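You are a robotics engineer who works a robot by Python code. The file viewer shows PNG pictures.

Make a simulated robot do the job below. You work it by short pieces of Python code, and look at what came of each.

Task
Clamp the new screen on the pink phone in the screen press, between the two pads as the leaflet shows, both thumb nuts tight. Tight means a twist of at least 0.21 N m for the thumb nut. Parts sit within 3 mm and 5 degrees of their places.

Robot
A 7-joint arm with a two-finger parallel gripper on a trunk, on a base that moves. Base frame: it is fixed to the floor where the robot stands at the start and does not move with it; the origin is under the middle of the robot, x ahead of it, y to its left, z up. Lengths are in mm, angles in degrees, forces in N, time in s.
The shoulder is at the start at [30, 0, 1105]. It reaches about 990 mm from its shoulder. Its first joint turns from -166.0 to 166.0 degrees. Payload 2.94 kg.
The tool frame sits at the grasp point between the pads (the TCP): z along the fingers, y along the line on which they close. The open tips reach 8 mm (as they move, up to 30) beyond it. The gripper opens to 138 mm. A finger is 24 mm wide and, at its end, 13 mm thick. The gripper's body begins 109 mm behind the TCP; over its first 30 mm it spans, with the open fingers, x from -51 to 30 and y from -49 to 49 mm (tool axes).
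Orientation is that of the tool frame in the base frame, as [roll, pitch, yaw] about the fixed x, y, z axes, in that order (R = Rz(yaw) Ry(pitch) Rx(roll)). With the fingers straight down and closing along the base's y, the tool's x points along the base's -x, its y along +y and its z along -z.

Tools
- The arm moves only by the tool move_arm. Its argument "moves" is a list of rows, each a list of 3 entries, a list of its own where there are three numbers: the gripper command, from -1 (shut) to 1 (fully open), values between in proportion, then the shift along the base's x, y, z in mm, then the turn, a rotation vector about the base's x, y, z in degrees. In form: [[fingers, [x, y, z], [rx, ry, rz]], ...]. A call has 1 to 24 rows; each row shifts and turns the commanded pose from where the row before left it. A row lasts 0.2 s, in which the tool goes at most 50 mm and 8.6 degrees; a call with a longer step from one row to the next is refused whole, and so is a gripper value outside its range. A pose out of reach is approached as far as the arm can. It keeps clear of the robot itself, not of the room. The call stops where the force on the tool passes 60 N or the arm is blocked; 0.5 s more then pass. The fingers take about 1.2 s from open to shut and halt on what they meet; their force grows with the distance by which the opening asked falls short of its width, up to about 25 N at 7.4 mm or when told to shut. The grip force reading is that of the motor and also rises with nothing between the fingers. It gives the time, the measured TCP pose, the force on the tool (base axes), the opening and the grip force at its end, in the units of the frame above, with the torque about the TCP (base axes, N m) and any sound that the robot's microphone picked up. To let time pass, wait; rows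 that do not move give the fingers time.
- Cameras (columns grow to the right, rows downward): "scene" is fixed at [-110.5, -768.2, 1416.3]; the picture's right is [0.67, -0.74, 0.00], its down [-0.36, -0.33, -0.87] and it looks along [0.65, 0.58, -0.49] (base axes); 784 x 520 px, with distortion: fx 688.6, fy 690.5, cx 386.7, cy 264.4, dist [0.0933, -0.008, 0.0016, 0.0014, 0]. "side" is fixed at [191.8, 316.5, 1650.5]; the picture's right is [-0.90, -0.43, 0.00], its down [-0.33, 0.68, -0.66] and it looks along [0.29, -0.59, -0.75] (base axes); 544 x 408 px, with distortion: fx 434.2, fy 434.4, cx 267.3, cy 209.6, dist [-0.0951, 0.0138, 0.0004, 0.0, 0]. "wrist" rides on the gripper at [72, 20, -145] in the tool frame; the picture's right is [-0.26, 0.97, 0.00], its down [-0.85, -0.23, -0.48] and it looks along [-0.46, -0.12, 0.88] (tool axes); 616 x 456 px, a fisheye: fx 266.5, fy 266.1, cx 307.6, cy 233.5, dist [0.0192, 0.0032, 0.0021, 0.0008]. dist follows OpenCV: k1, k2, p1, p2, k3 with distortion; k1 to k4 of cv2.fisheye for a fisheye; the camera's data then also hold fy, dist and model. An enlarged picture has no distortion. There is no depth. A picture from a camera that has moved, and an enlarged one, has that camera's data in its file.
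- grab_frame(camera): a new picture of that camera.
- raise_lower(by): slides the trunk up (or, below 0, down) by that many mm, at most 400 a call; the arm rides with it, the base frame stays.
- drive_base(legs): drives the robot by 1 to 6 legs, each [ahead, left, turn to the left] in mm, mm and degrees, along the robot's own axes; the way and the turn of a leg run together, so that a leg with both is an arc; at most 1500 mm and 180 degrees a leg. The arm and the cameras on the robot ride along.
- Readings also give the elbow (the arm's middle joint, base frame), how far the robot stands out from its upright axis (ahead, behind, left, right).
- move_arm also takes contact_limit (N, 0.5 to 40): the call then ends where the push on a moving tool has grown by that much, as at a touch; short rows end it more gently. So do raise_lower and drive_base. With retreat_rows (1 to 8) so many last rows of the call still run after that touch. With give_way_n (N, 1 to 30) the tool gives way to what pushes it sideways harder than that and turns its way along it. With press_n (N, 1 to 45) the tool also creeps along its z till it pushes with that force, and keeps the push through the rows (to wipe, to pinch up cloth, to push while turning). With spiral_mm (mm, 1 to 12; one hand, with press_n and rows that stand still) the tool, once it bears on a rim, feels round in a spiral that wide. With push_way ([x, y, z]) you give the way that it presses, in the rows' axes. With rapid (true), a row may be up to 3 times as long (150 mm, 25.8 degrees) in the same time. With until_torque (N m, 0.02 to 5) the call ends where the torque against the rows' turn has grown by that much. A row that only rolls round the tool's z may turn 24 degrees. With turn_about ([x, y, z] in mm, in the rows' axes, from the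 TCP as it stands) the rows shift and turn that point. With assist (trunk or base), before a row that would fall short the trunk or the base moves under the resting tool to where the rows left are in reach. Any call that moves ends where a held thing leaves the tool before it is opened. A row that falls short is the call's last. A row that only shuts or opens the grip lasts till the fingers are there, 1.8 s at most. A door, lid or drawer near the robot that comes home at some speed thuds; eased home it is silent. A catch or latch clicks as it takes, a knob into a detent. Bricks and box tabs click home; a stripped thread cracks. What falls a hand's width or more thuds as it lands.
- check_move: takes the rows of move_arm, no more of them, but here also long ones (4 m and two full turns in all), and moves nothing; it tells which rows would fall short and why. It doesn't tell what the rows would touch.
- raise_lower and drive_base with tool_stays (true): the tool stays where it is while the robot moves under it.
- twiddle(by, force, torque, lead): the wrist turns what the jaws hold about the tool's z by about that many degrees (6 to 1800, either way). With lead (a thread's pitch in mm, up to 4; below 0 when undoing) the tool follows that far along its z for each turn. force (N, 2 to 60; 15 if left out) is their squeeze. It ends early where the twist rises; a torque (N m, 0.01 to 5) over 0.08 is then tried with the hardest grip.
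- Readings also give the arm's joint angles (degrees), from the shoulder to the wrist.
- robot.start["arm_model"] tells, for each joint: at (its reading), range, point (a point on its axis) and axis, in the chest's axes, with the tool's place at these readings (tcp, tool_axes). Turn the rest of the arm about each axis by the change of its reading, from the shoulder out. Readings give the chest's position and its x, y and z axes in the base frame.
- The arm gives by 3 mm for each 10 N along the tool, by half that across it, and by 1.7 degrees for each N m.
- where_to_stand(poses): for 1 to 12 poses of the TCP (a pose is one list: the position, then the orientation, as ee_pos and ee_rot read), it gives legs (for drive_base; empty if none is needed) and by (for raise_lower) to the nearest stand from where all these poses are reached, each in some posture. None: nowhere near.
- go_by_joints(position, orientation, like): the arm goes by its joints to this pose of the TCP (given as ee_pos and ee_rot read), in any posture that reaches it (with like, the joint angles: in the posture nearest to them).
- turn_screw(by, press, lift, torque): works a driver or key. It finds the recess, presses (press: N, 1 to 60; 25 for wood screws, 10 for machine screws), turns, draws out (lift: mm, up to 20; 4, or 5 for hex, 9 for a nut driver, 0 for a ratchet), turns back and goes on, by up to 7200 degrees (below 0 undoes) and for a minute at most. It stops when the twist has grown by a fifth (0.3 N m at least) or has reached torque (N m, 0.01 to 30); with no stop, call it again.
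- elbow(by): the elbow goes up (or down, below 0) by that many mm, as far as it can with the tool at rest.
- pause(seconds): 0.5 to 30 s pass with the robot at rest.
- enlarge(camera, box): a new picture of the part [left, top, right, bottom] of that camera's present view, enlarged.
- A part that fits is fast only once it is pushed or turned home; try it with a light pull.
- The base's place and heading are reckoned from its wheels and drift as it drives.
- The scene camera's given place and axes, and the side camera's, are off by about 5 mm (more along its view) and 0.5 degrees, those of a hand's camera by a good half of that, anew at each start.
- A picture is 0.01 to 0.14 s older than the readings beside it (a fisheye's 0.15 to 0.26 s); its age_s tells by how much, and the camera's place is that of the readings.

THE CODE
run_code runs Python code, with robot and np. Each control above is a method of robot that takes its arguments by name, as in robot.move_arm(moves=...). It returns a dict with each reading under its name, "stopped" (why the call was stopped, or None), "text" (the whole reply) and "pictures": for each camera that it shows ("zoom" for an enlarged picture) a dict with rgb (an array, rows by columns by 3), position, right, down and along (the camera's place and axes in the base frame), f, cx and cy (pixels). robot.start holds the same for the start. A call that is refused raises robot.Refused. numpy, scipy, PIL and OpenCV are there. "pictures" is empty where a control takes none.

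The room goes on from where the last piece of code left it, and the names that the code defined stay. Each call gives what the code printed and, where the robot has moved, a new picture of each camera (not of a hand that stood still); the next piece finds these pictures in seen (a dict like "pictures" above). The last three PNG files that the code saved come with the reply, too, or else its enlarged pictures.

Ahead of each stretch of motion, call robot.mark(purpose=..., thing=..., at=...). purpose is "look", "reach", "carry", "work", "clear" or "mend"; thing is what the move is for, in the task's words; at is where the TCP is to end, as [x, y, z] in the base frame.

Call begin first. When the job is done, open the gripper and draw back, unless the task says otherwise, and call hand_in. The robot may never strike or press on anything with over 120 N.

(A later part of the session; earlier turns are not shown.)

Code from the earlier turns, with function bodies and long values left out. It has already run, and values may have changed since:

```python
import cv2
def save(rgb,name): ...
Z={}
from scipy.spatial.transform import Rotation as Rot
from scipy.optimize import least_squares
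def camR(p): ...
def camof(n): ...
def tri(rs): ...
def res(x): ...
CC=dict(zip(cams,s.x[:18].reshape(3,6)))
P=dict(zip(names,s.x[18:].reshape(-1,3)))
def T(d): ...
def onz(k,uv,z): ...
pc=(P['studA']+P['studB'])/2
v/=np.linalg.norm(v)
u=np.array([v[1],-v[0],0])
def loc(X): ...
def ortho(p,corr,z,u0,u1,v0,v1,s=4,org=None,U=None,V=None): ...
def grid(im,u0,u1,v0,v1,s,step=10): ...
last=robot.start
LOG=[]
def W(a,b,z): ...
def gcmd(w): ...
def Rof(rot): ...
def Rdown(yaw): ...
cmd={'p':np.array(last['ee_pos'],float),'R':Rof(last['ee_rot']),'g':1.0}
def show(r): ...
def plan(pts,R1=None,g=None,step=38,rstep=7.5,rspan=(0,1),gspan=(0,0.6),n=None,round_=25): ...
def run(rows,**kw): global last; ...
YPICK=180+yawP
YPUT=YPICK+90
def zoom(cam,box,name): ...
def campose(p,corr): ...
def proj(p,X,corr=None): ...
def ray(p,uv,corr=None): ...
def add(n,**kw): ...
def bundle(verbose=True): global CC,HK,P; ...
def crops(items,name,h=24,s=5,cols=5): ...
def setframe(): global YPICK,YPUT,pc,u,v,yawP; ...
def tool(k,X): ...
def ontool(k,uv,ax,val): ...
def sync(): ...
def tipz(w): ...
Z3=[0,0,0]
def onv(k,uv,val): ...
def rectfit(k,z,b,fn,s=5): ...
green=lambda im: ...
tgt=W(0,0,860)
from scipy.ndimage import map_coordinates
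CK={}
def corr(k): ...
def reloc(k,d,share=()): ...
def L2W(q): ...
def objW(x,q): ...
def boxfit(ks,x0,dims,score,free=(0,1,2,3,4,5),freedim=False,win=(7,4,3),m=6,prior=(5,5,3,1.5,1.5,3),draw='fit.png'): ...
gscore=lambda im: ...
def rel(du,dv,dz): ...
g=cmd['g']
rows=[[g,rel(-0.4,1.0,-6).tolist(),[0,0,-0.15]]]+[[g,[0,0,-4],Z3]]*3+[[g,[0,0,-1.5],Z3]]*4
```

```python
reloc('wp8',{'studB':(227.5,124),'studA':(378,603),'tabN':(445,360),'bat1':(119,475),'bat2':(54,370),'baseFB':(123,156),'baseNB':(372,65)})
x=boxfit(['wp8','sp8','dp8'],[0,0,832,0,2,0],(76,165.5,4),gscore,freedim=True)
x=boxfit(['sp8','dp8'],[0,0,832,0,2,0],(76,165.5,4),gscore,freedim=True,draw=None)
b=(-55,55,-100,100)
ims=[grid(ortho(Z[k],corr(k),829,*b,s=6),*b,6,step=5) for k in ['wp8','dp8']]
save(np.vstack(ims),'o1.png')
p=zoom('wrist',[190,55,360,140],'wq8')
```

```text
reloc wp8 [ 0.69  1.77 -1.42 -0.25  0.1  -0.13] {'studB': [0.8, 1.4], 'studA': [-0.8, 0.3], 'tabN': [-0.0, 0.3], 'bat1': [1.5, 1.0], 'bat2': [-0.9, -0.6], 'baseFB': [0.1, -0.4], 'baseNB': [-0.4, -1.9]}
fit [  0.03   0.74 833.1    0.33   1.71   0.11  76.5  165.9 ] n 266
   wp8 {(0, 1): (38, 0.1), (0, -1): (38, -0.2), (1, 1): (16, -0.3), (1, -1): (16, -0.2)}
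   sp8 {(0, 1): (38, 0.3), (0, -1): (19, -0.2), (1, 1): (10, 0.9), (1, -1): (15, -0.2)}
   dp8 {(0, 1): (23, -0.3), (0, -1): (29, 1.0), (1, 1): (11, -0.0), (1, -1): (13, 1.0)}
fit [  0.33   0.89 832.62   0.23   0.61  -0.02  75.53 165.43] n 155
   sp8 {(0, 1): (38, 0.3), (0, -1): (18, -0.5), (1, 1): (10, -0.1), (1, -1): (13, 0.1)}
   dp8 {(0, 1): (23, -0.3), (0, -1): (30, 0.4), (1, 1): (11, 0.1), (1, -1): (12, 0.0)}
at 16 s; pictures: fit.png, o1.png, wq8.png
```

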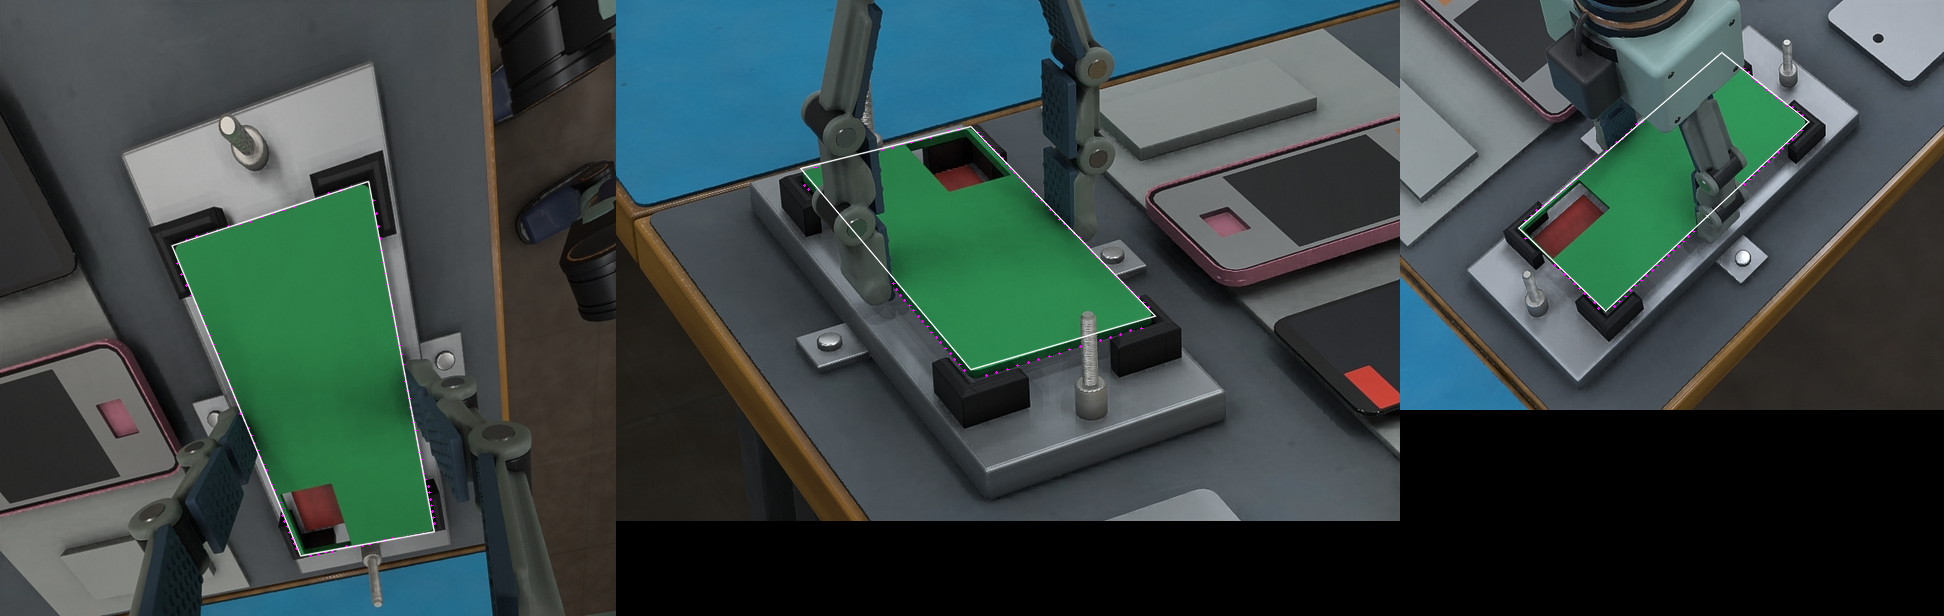

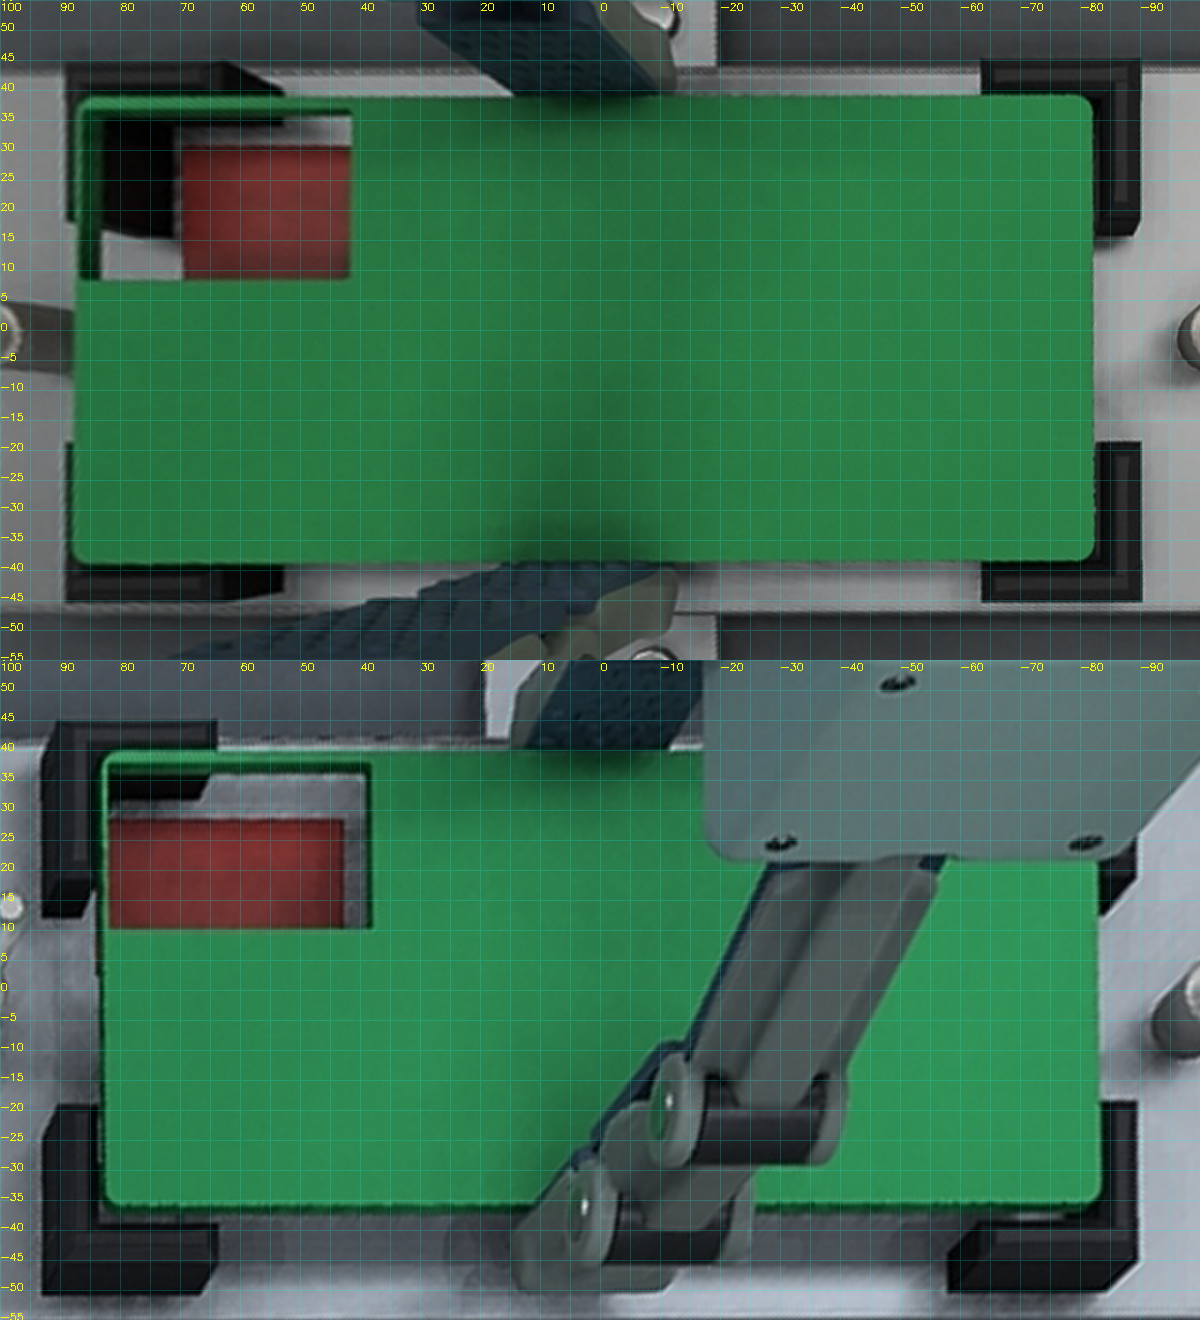

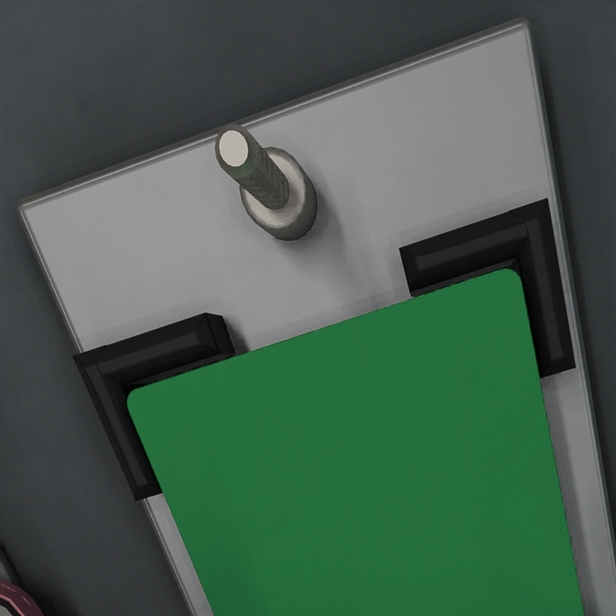

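```python
cmd['p']=W(-0.4,1.0,849.9);cmd['R']=Rdown(YPUT-0.15)
rows=[[g,rel(-0.2,-0.8,-0.5).tolist(),Z3]]+[[g,[0,0,-2],Z3]]*3+[[g,[0,0,-1.5],Z3]]*4
r=run(rows,contact_limit=5)
p=zoom('scene',[235,235,385,365],'sp9')
p=zoom('side',[155,255,285,368],'dp9')
x=boxfit(['sp9','dp9'],[0,0,832.6+last['ee_pos'][2]-849.9,0,1,0],(75.5,165.4,4),gscore)
```

```text
{'stopped': "stopped in row 5: the force on the tool changed by as much as was asked; the commanded pose now lies on the row's line, as far along as the tool got", 'time_s': 17.6, 'ee_pos': [481.1, -48.3, 847.7], 'ee_rot': [-179.9, 0.4, -106.7], 'wrist_force': [-0.3, 0.5, -1.2], 'wrist_torque': [-0.01, 0.01, 0.01], 'grip_width': 75.5, 'grip_force': 19.2, 'joint angles': [30.1, 36.7, 29.5, 112.0, -27.7, 38.2, -56.6]} loc [ -0.66   0.6  847.7 ]
  > stopped in row 5: the force on the tool changed by as much as was asked; the commanded pose now lies on the row's line, as far along as the tool got
cmd [481.1 -48.3 847.7] err [0. 0. 0.]
fit [  0.46   0.73 830.46   1.81   0.49   0.15  75.5  165.4 ] n 149
   sp9 {(0, 1): (38, 0.4), (0, -1): (20, -0.9), (1, 1): (9, -0.1), (1, -1): (6, 0.1)}
   dp9 {(0, 1): (23, -0.4), (0, -1): (30, 0.3), (1, 1): (11, 0.0), (1, -1): (12, 0.1)}
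at 18 s; pictures: scene, wrist, side, sp9.png, dp9.png, fit.png
```

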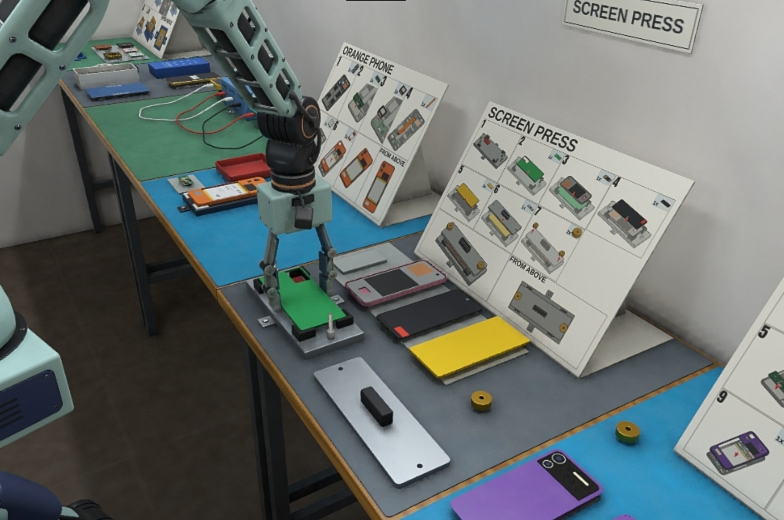

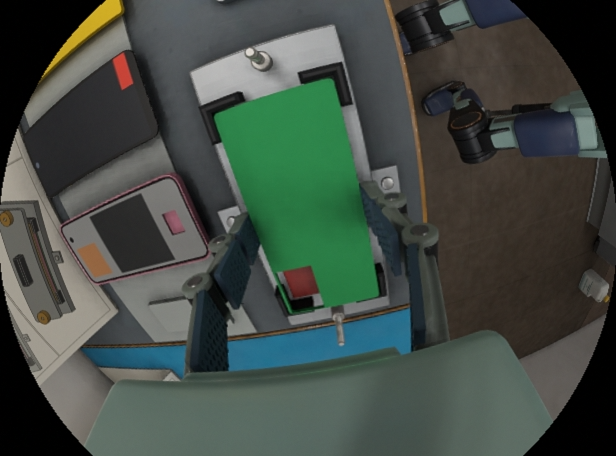

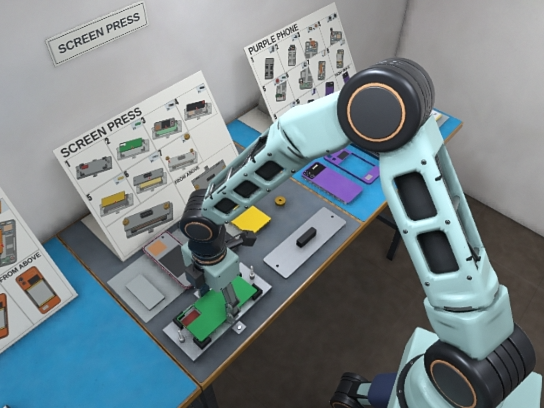

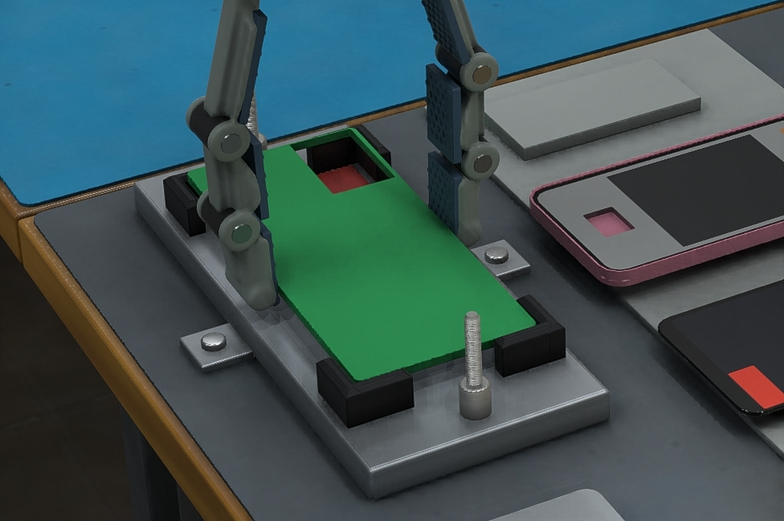

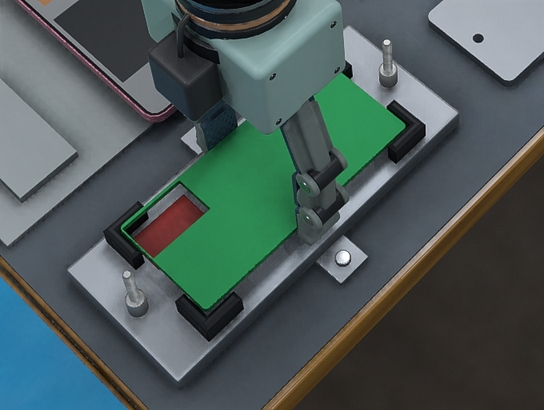

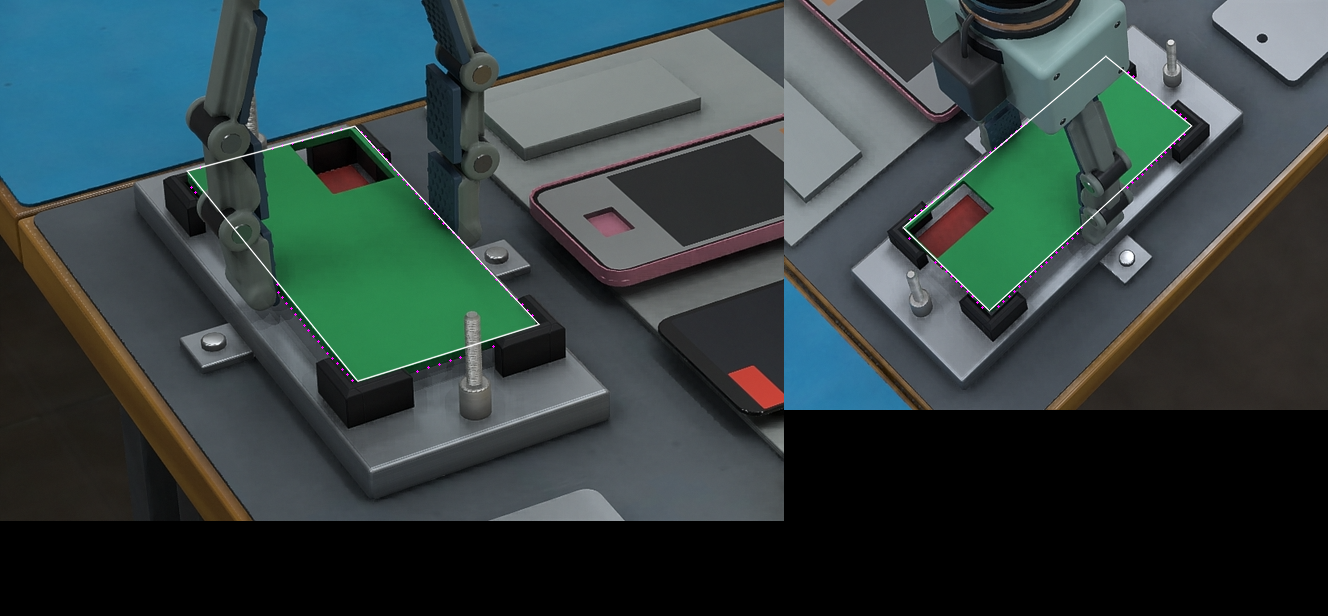

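```python
cmd['p']=W(-0.6,0.2,847.7);cmd['R']=Rdown(YPUT-0.15)
rows=[[g,rel(-0.2,-1.2,0.3).tolist(),Z3],[g,[0,0,-0.5],Z3]]+[[g,[0,0,-2],Z3]]*2+[[g,[0,0,-1.5],Z3]]*4
r=run(rows,contact_limit=5)
p=zoom('scene',[235,235,385,365],'sp10')
p=zoom('side',[155,255,285,368],'dp10')
x=boxfit(['sp10','dp10'],[0,0,830.5+last['ee_pos'][2]-847.7,1.5,0.5,0],(75.5,165.4,4),gscore)
```

```text
{'stopped': "stopped in row 8: the force on the tool changed by as much as was asked; the commanded pose now lies on the row's line, as far along as the tool got", 'time_s': 19.8, 'ee_pos': [481.6, -49.6, 841.4], 'ee_rot': [180.0, 0.0, -106.9], 'wrist_force': [0.3, -1.3, 0.9], 'wrist_torque': [0.01, -0.06, -0.02], 'grip_width': 75.5, 'grip_force': 19.6, 'joint angles': [29.3, 37.4, 28.6, 111.8, -28.4, 37.8, -55.9]} loc [  0.2  -0.5 841.4]
  > stopped in row 8: the force on the tool changed by as much as was asked; the commanded pose now lies on the row's line, as far along as the tool got
cmd [481.6 -49.6 841.4] err [0. 0. 0.]
fit [  0.58  -0.42 824.25   1.56   0.7   -0.16  75.5  165.4 ] n 137
   sp10 {(0, 1): (37, 0.1), (0, -1): (12, -0.9), (1, 1): (10, -0.4), (1, -1): (6, 0.1)}
   dp10 {(0, 1): (23, -0.3), (0, -1): (27, 0.6), (1, 1): (10, 0.1), (1, -1): (12, 0.1)}
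at 20 s; pictures: scene, wrist, side, sp10.png, dp10.png, fit.png
```

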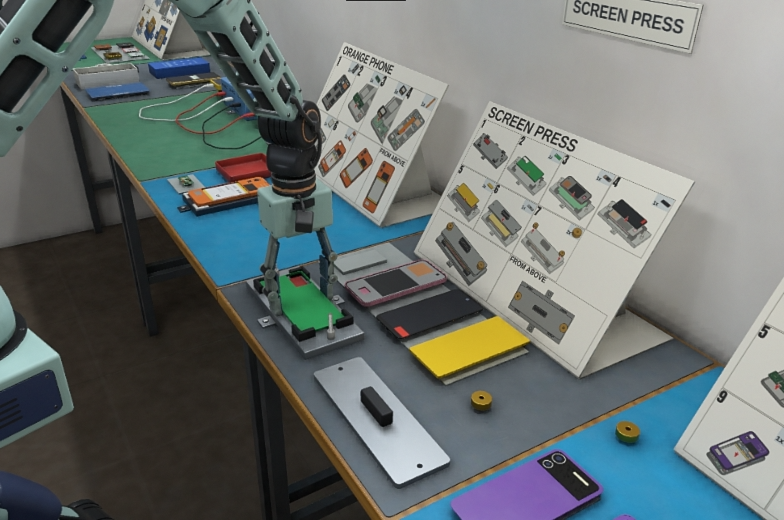

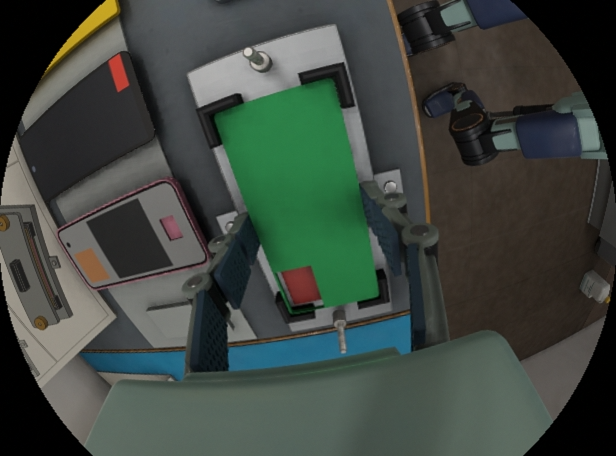

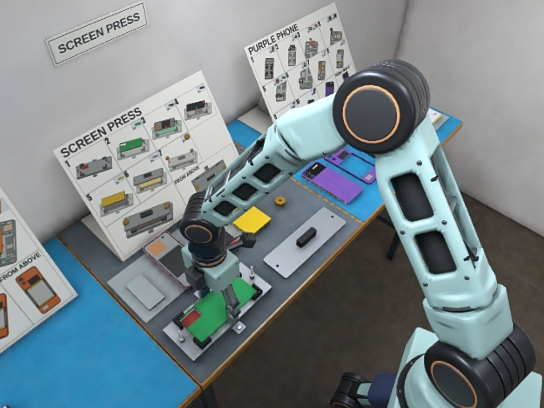

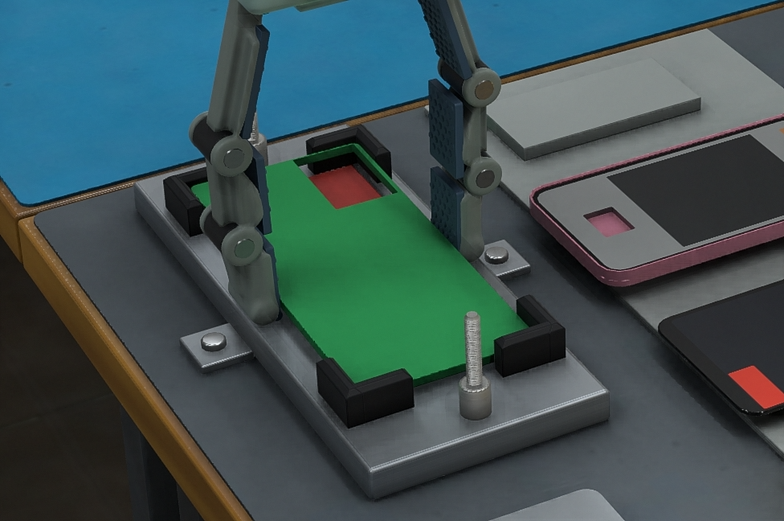

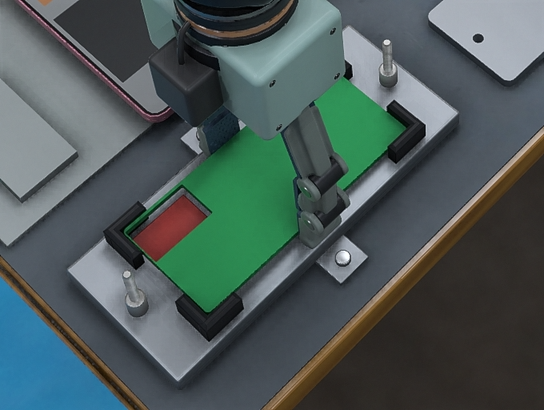

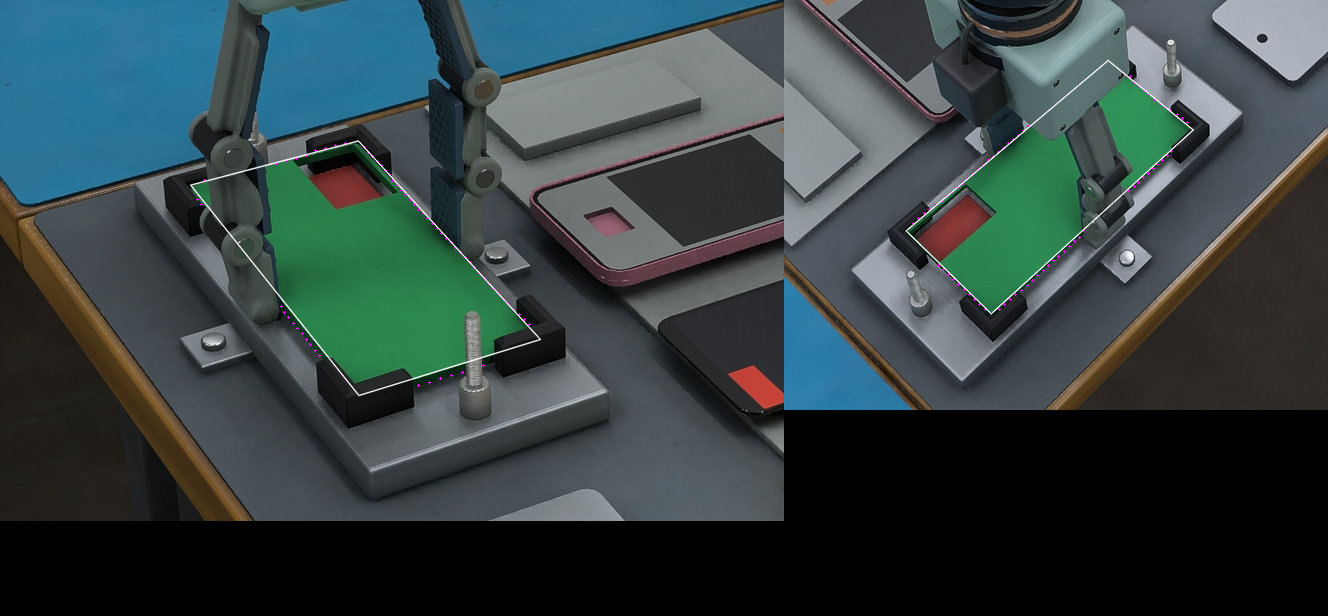

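```python
p=zoom('scene',[245,262,375,349],'sq10')
p=zoom('side',[180,285,270,353],'dq10')
for nm,q in (('near',(243,246)),('far',(487,179))):
    X=onv('sp10',q,-0.5-12.5);print(nm,X)
print(LOG[-1]['text'])
```

```text
near [-51.26 -13.   853.59]
far [ 52.39 -13.   851.95]
time_s: 19.8
ee_pos: [481.6, -49.6, 841.4]
ee_rot: [180.0, 0.0, -106.9]
wrist_force: [0.3, -1.3, 0.9]
wrist_torque: [0.01, -0.06, -0.02]
grip_width: 75.5
grip_force: 19.6
joint angles: [29.3, 37.4, 28.6, 111.8, -28.4, 37.8, -55.9]
elbow: [249.0, -103.7, 1370.2]
joints allow a turn about the tool's z of: [300.0, -140.0]
trunk travel left (down, up): [-325.0, 129.0]
robot x, y, heading: [-0.2, 4.9, -0.2]
stands out: [541.0, 283.0, 283.0, 283.0]
chest position: [-0.0, 0.9, 1105.5]
chest axes: [[1.0, 0.0, 0.0001], [0.0, 1.0, 0.0], [-0.0001, 0.0, 1.0]]
stopped in row 8: the force on the tool changed by as much as was asked; the commanded pose now lies on the row's line, as far along as the tool got
at 20 s; pictures: sq10.png, dq10.png
```

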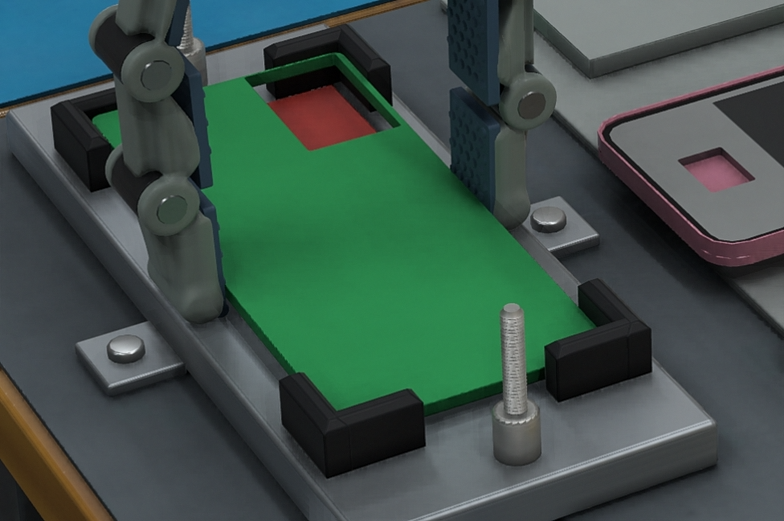

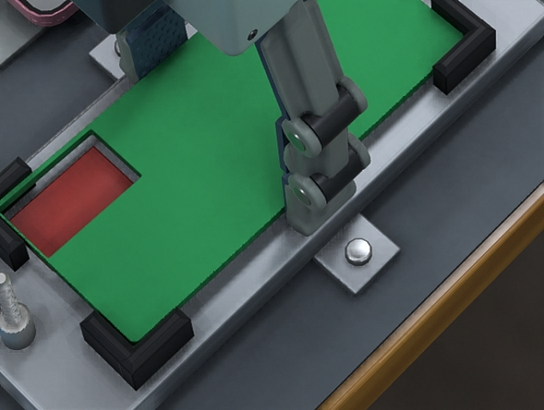

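```python
pscore=lambda im:np.clip(((im[...,0]-im[...,1])/(im[...,0]+15)-0.02)/0.18,0,1)
def polyover(k,Q,name,col=(255,255,0)):
    im=Z[k]['rgb'].copy();cv2.polylines(im,[np.round(proj(Z[k],L2W(Q),corr(k))*16).astype(np.int32)],True,col,1,cv2.LINE_AA,4);save(im,name)
b=(70,260,-165,35)
ims=[grid(ortho(Z[k],corr(k),z,*b,s=4),*b,4) for k,z in [('ws4',819),('ws4',813.6)]]
save(np.hstack(ims),'o1.png')
p=zoom('scene',[335,245,465,332],'sph')
p=zoom('scene',[365,270,495,357],'ssc')
cmd['p']=W(-0.8,-1.0,841.2);cmd['R']=Rdown(YPUT-0.15)
```

```text
at 20 s; pictures: o1.png, sph.png, ssc.png
```

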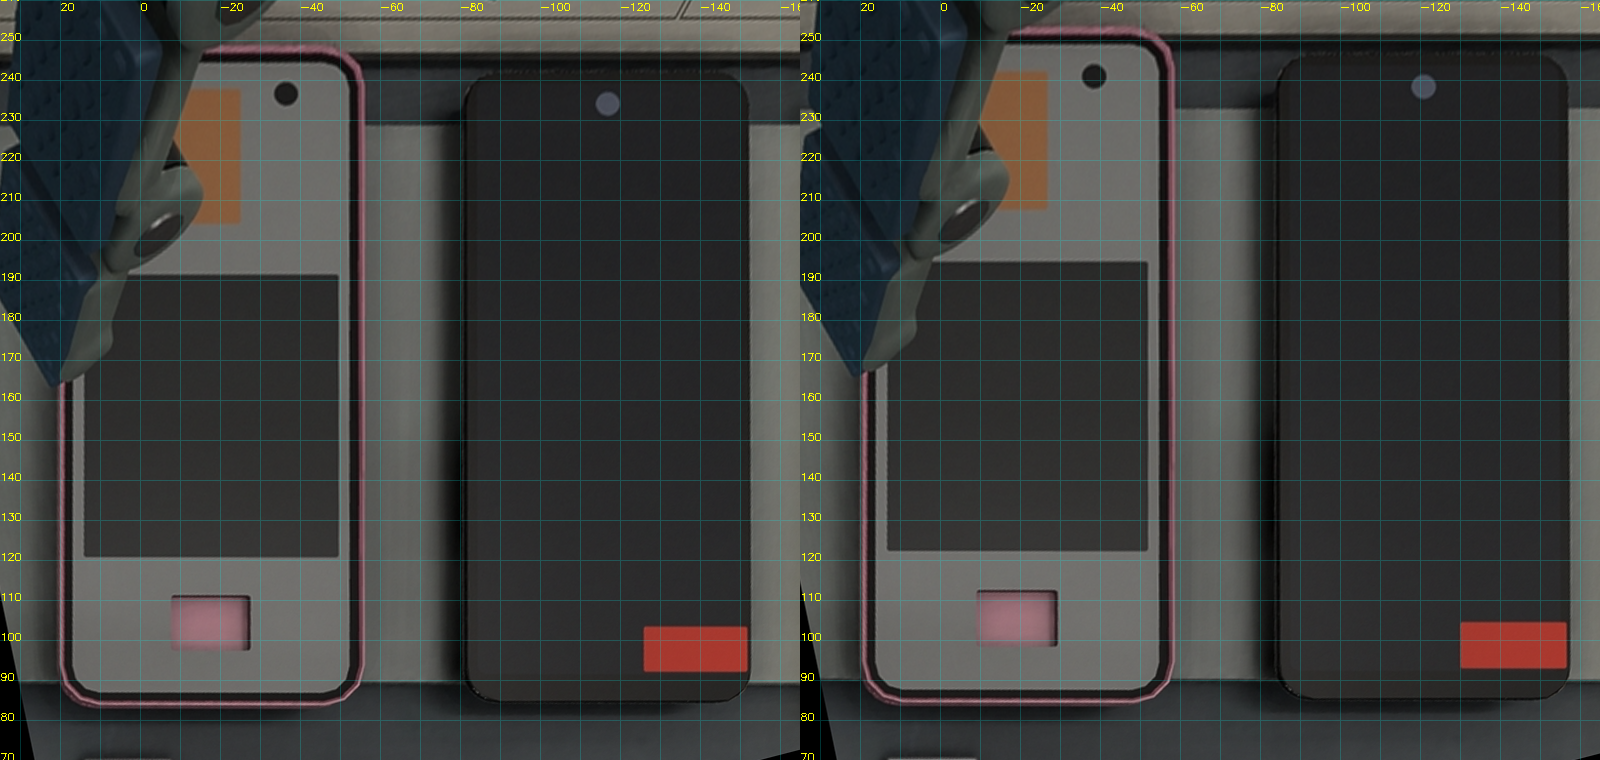

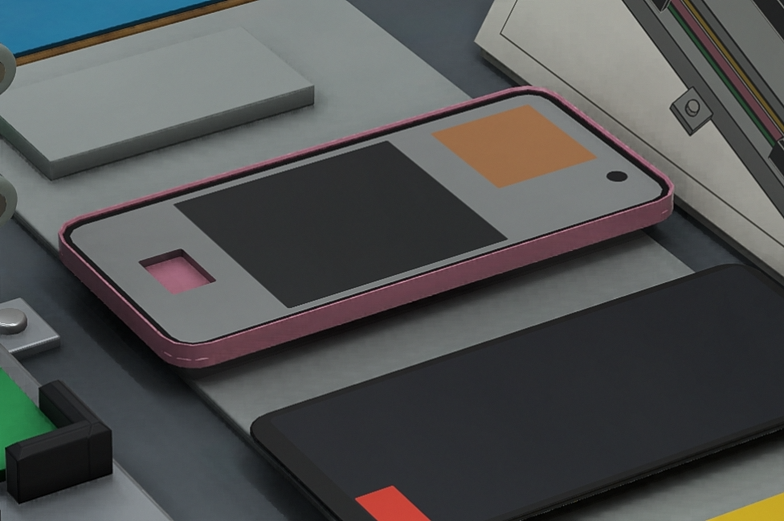

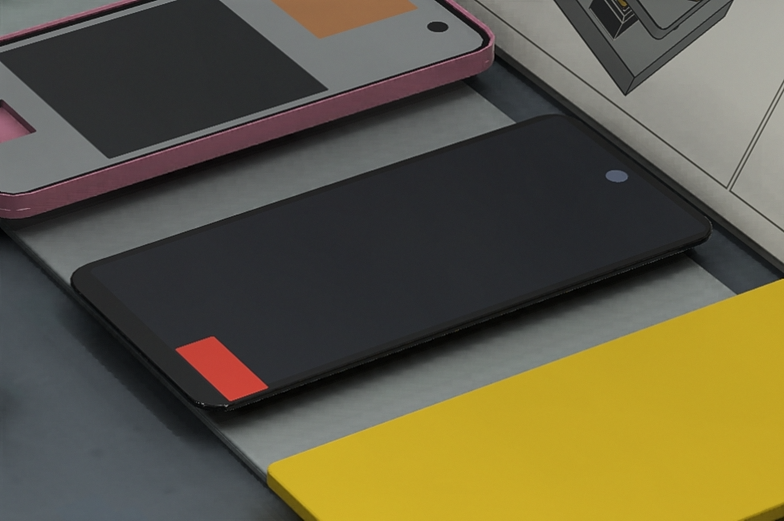

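```python
robot.mark(purpose='clear',thing='green pad',at=W(0,0,870).tolist())
r=run([[gcmd(87),Z3,Z3]])
tgt=W(166.3,-17.8,858)
rows=plan([W(0,0,885),W(166.3,-17.8,888),tgt],Rdown(YPICK),gcmd(87),step=32,rstep=8,rspan=(0.12,0.88),round_=28)
robot.mark(purpose='reach',thing='pink phone',at=tgt.tolist())
r=run(rows)
p=zoom('scene',[235,235,385,365],'sp11')
p=zoom('wrist',[190,50,420,310],'wf11')
x=boxfit(['sp11'],[0,0,818.2,0,0,0],(75.5,165.4,4),gscore,free=(0,1,5))
```

```text
{'stopped': None, 'time_s': 20.3, 'ee_pos': [481.7, -49.6, 841.5], 'ee_rot': [180.0, 0.0, -106.9], 'wrist_force': [-0.5, 0.6, 0.6], 'wrist_torque': [0.0, 0.04, -0.02], 'grip_width': 86.8, 'grip_force': 0.5, 'joint angles': [29.3, 37.4, 28.6, 111.8, -28.4, 37.8, -55.9]} loc [  0.29  -0.47 841.5 ]
  > mean force: [0.21, -0.3, 0.07]
cmd [480.5  -49.79 841.2 ] err [1.2  0.19 0.3 ]
{'stopped': None, 'time_s': 23.6, 'ee_pos': [636.8, -115.6, 860.2], 'ee_rot': [-179.7, -0.1, 163.1], 'wrist_force': [-0.8, 0.1, 0.1], 'wrist_torque': [0.02, 0.01, 0.02], 'grip_width': 86.8, 'grip_force': 0.0, 'joint angles': [15.1, 53.0, 7.8, 70.5, -7.8, 57.1, 10.7]} loc [167.91 -18.21 860.2 ]
cmd [ 635.38 -114.73  858.  ] err [ 1.42 -0.87  2.2 ]
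fit [  0.48   0.99 818.2    0.     0.     0.1   75.5  165.4 ] n 86
   sp11 {(0, 1): (36, -0.1), (0, -1): (29, -0.3), (1, 1): (15, 0.2), (1, -1): (6, -0.2)}
at 24 s; pictures: scene, wrist, side, sp11.png, wf11.png, fit.png
```

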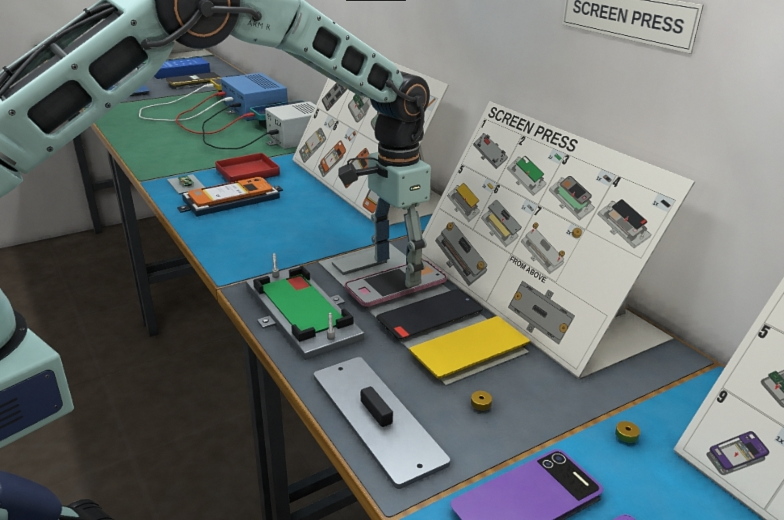

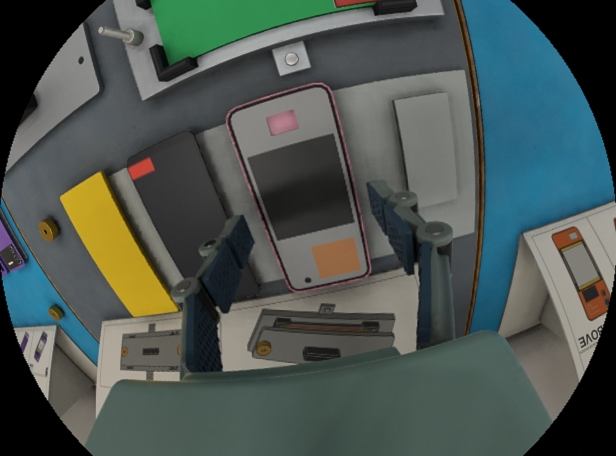

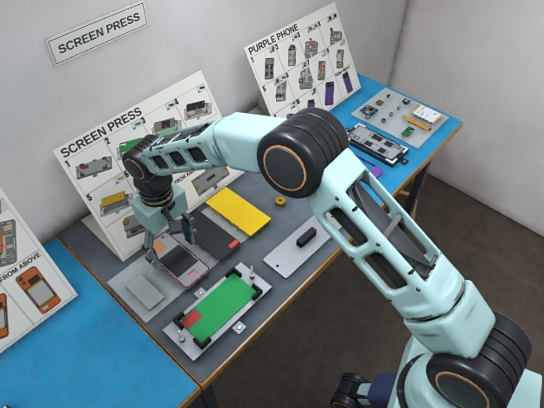

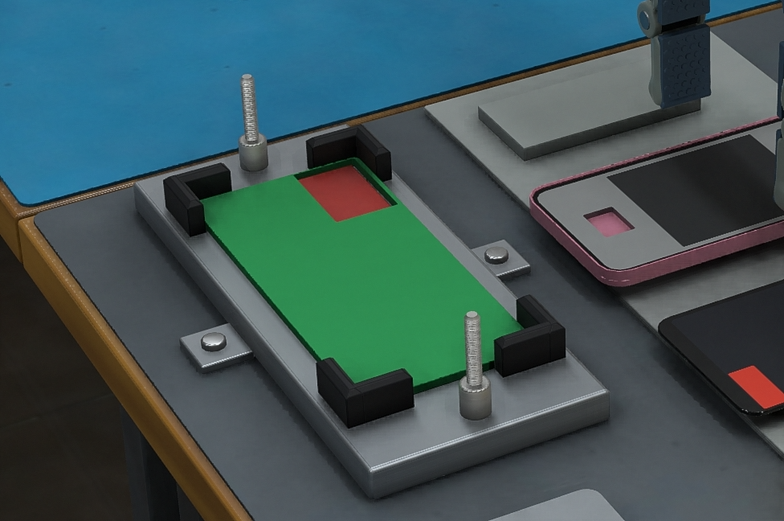

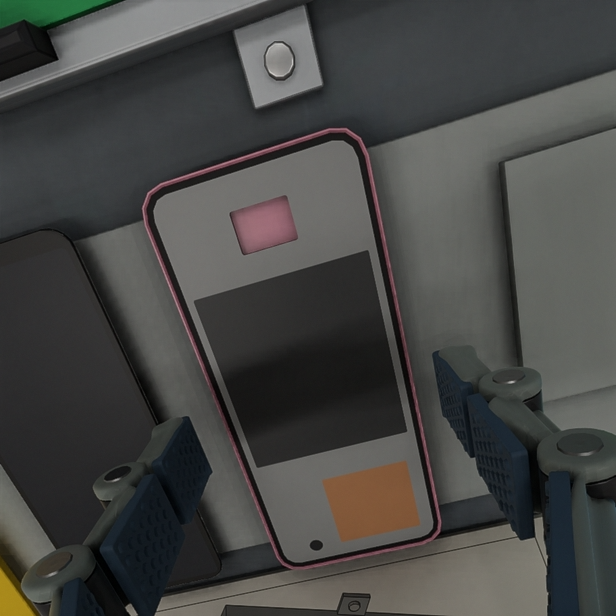

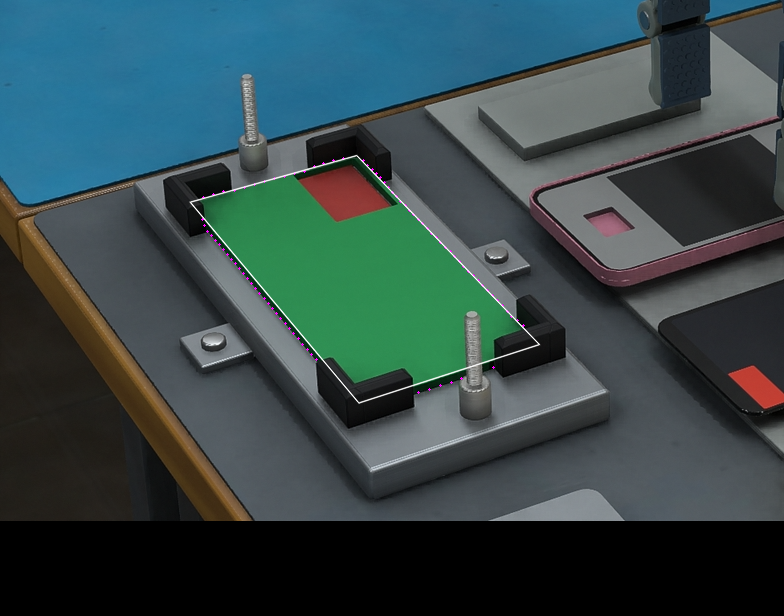

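```python
p=zoom('side',[155,255,285,368],'dp11')
x=boxfit(['sp11','dp11'],[0,0,818.2,0,0,0],(75.5,165.4,4),gscore,draw=None)
tgt=cmd['p']+rel(-1.0,0.2,-22.7)
rows=plan([tgt],Rdown(YPICK),gcmd(85),step=10)
robot.mark(purpose='reach',thing='pink phone',at=W(166.3,-17.8,836.5).tolist())
r=run(rows)
p=zoom('wrist',[190,50,420,310],'wf12')
p=zoom('scene',[335,235,465,322],'sf12')
xph=boxfit(['wf12'],[166.3,-17.8,819.3,0,0,90],(75.8,165.4,8),pscore,free=(0,1,2,5),m=14,win=(5,2))
```

```text
fit [  0.29  -0.26 818.93   0.01  -0.21   0.11  75.5  165.4 ] n 178
   sp11 {(0, 1): (36, 0.7), (0, -1): (29, -0.6), (1, 1): (15, 0.0), (1, -1): (6, 0.4)}
   dp11 {(0, 1): (37, -0.5), (0, -1): (31, 0.9), (1, 1): (10, 0.8), (1, -1): (14, 0.2)}
{'stopped': None, 'time_s': 24.8, 'ee_pos': [635.7, -113.3, 836.7], 'ee_rot': [-179.7, -0.1, 163.1], 'wrist_force': [0.0, 0.5, 0.8], 'wrist_torque': [-0.01, -0.01, 0.03], 'grip_width': 85.3, 'grip_force': 0.0, 'joint angles': [14.8, 54.7, 7.6, 71.3, -7.9, 54.7, 10.9]} loc [166.19 -16.34 836.7 ]
cmd [ 634.48 -114.25  835.3 ] err [1.22 0.95 1.4 ]
fit [165.88 -18.82 820.27   0.     0.    90.24  75.8  165.4 ] n 90
   wf12 {(0, 1): (34, -0.3), (0, -1): (34, -0.3), (1, 1): (11, 0.2), (1, -1): (11, 1.0)}
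at 25 s; pictures: scene, wrist, side, wf12.png, sf12.png, fit.png
```

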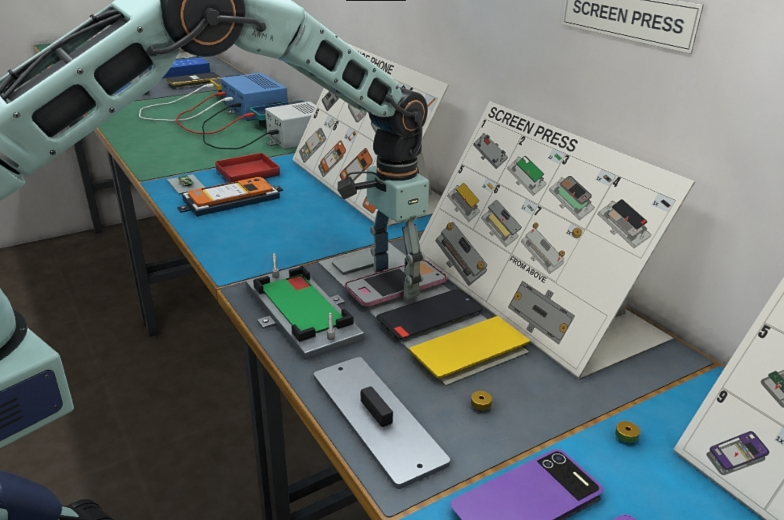

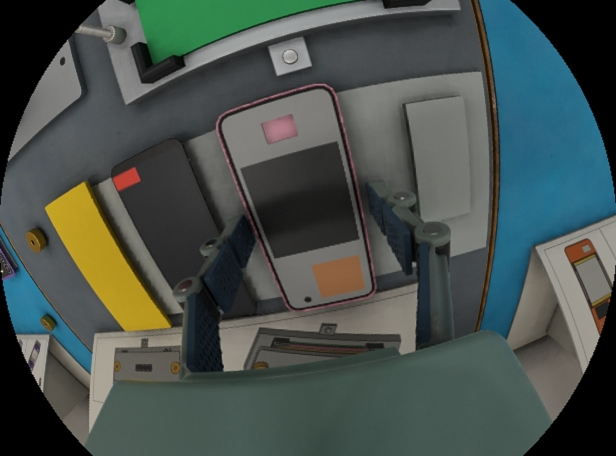

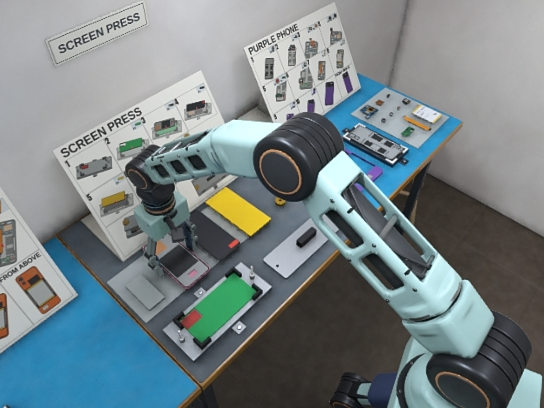

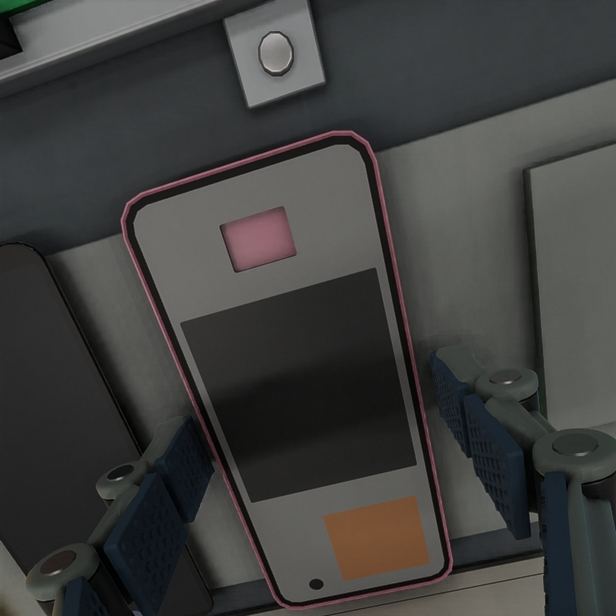

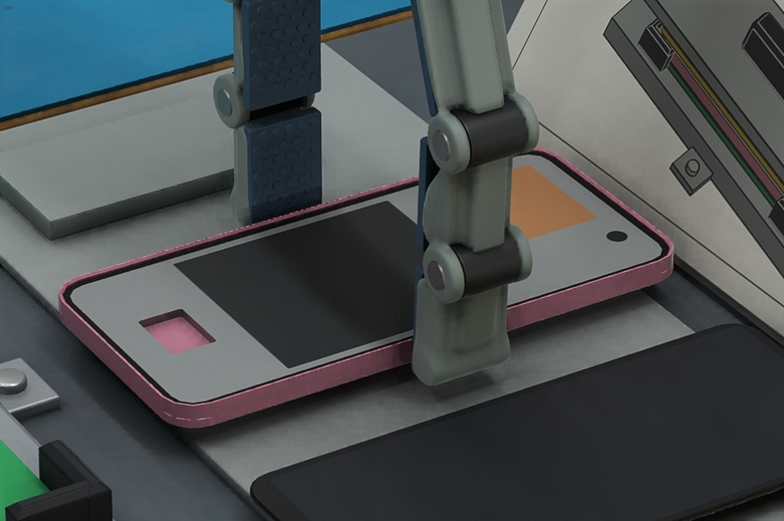

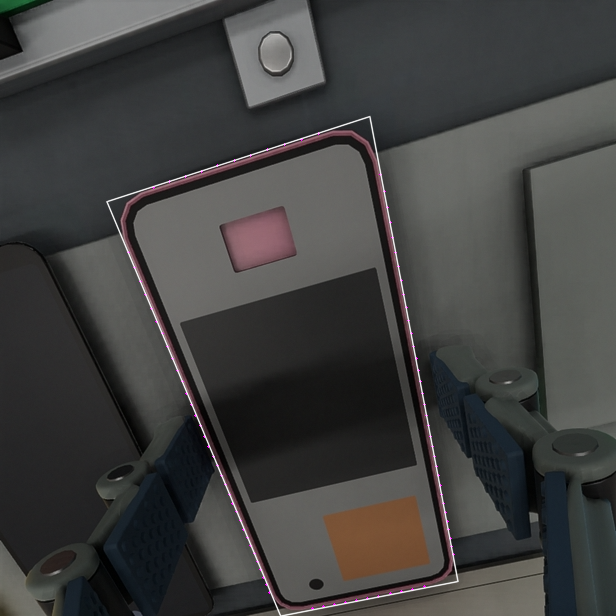

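```python
rows=[[gcmd(82),rel(0,-1.8,-0.4).tolist(),Z3],[gcmd(67),Z3,Z3]]
r=run(rows)
p=zoom('wrist',[190,50,420,310],'wf13')
p=zoom('scene',[335,235,465,322],'sf13')
xph=boxfit(['wf13'],[166.3,-17.8,819.3,0,0,90],(75.8,165.4,8),pscore,free=(0,1,2,5),m=14,win=(5,2),draw=None)
```

```text
{'stopped': None, 'time_s': 25.4, 'ee_pos': [635.6, -113.8, 835.5], 'ee_rot': [-179.5, -0.1, 163.1], 'wrist_force': [0.9, 0.9, 1.8], 'wrist_torque': [-0.04, 0.03, 0.0], 'grip_width': 75.9, 'grip_force': 21.3, 'joint angles': [14.9, 54.7, 7.5, 71.2, -7.9, 54.7, 10.8]} loc [166.24 -16.84 835.5 ]
cmd [ 633.95 -115.97  834.9 ] err [1.65 2.17 0.6 ]
fit [166.11 -18.58 820.62   0.     0.    90.31  75.8  165.4 ] n 90
   wf13 {(0, 1): (34, -0.2), (0, -1): (34, -0.2), (1, 1): (11, 0.2), (1, -1): (11, 0.5)}
at 25 s; pictures: scene, wrist, side, wf13.png, sf13.png
```

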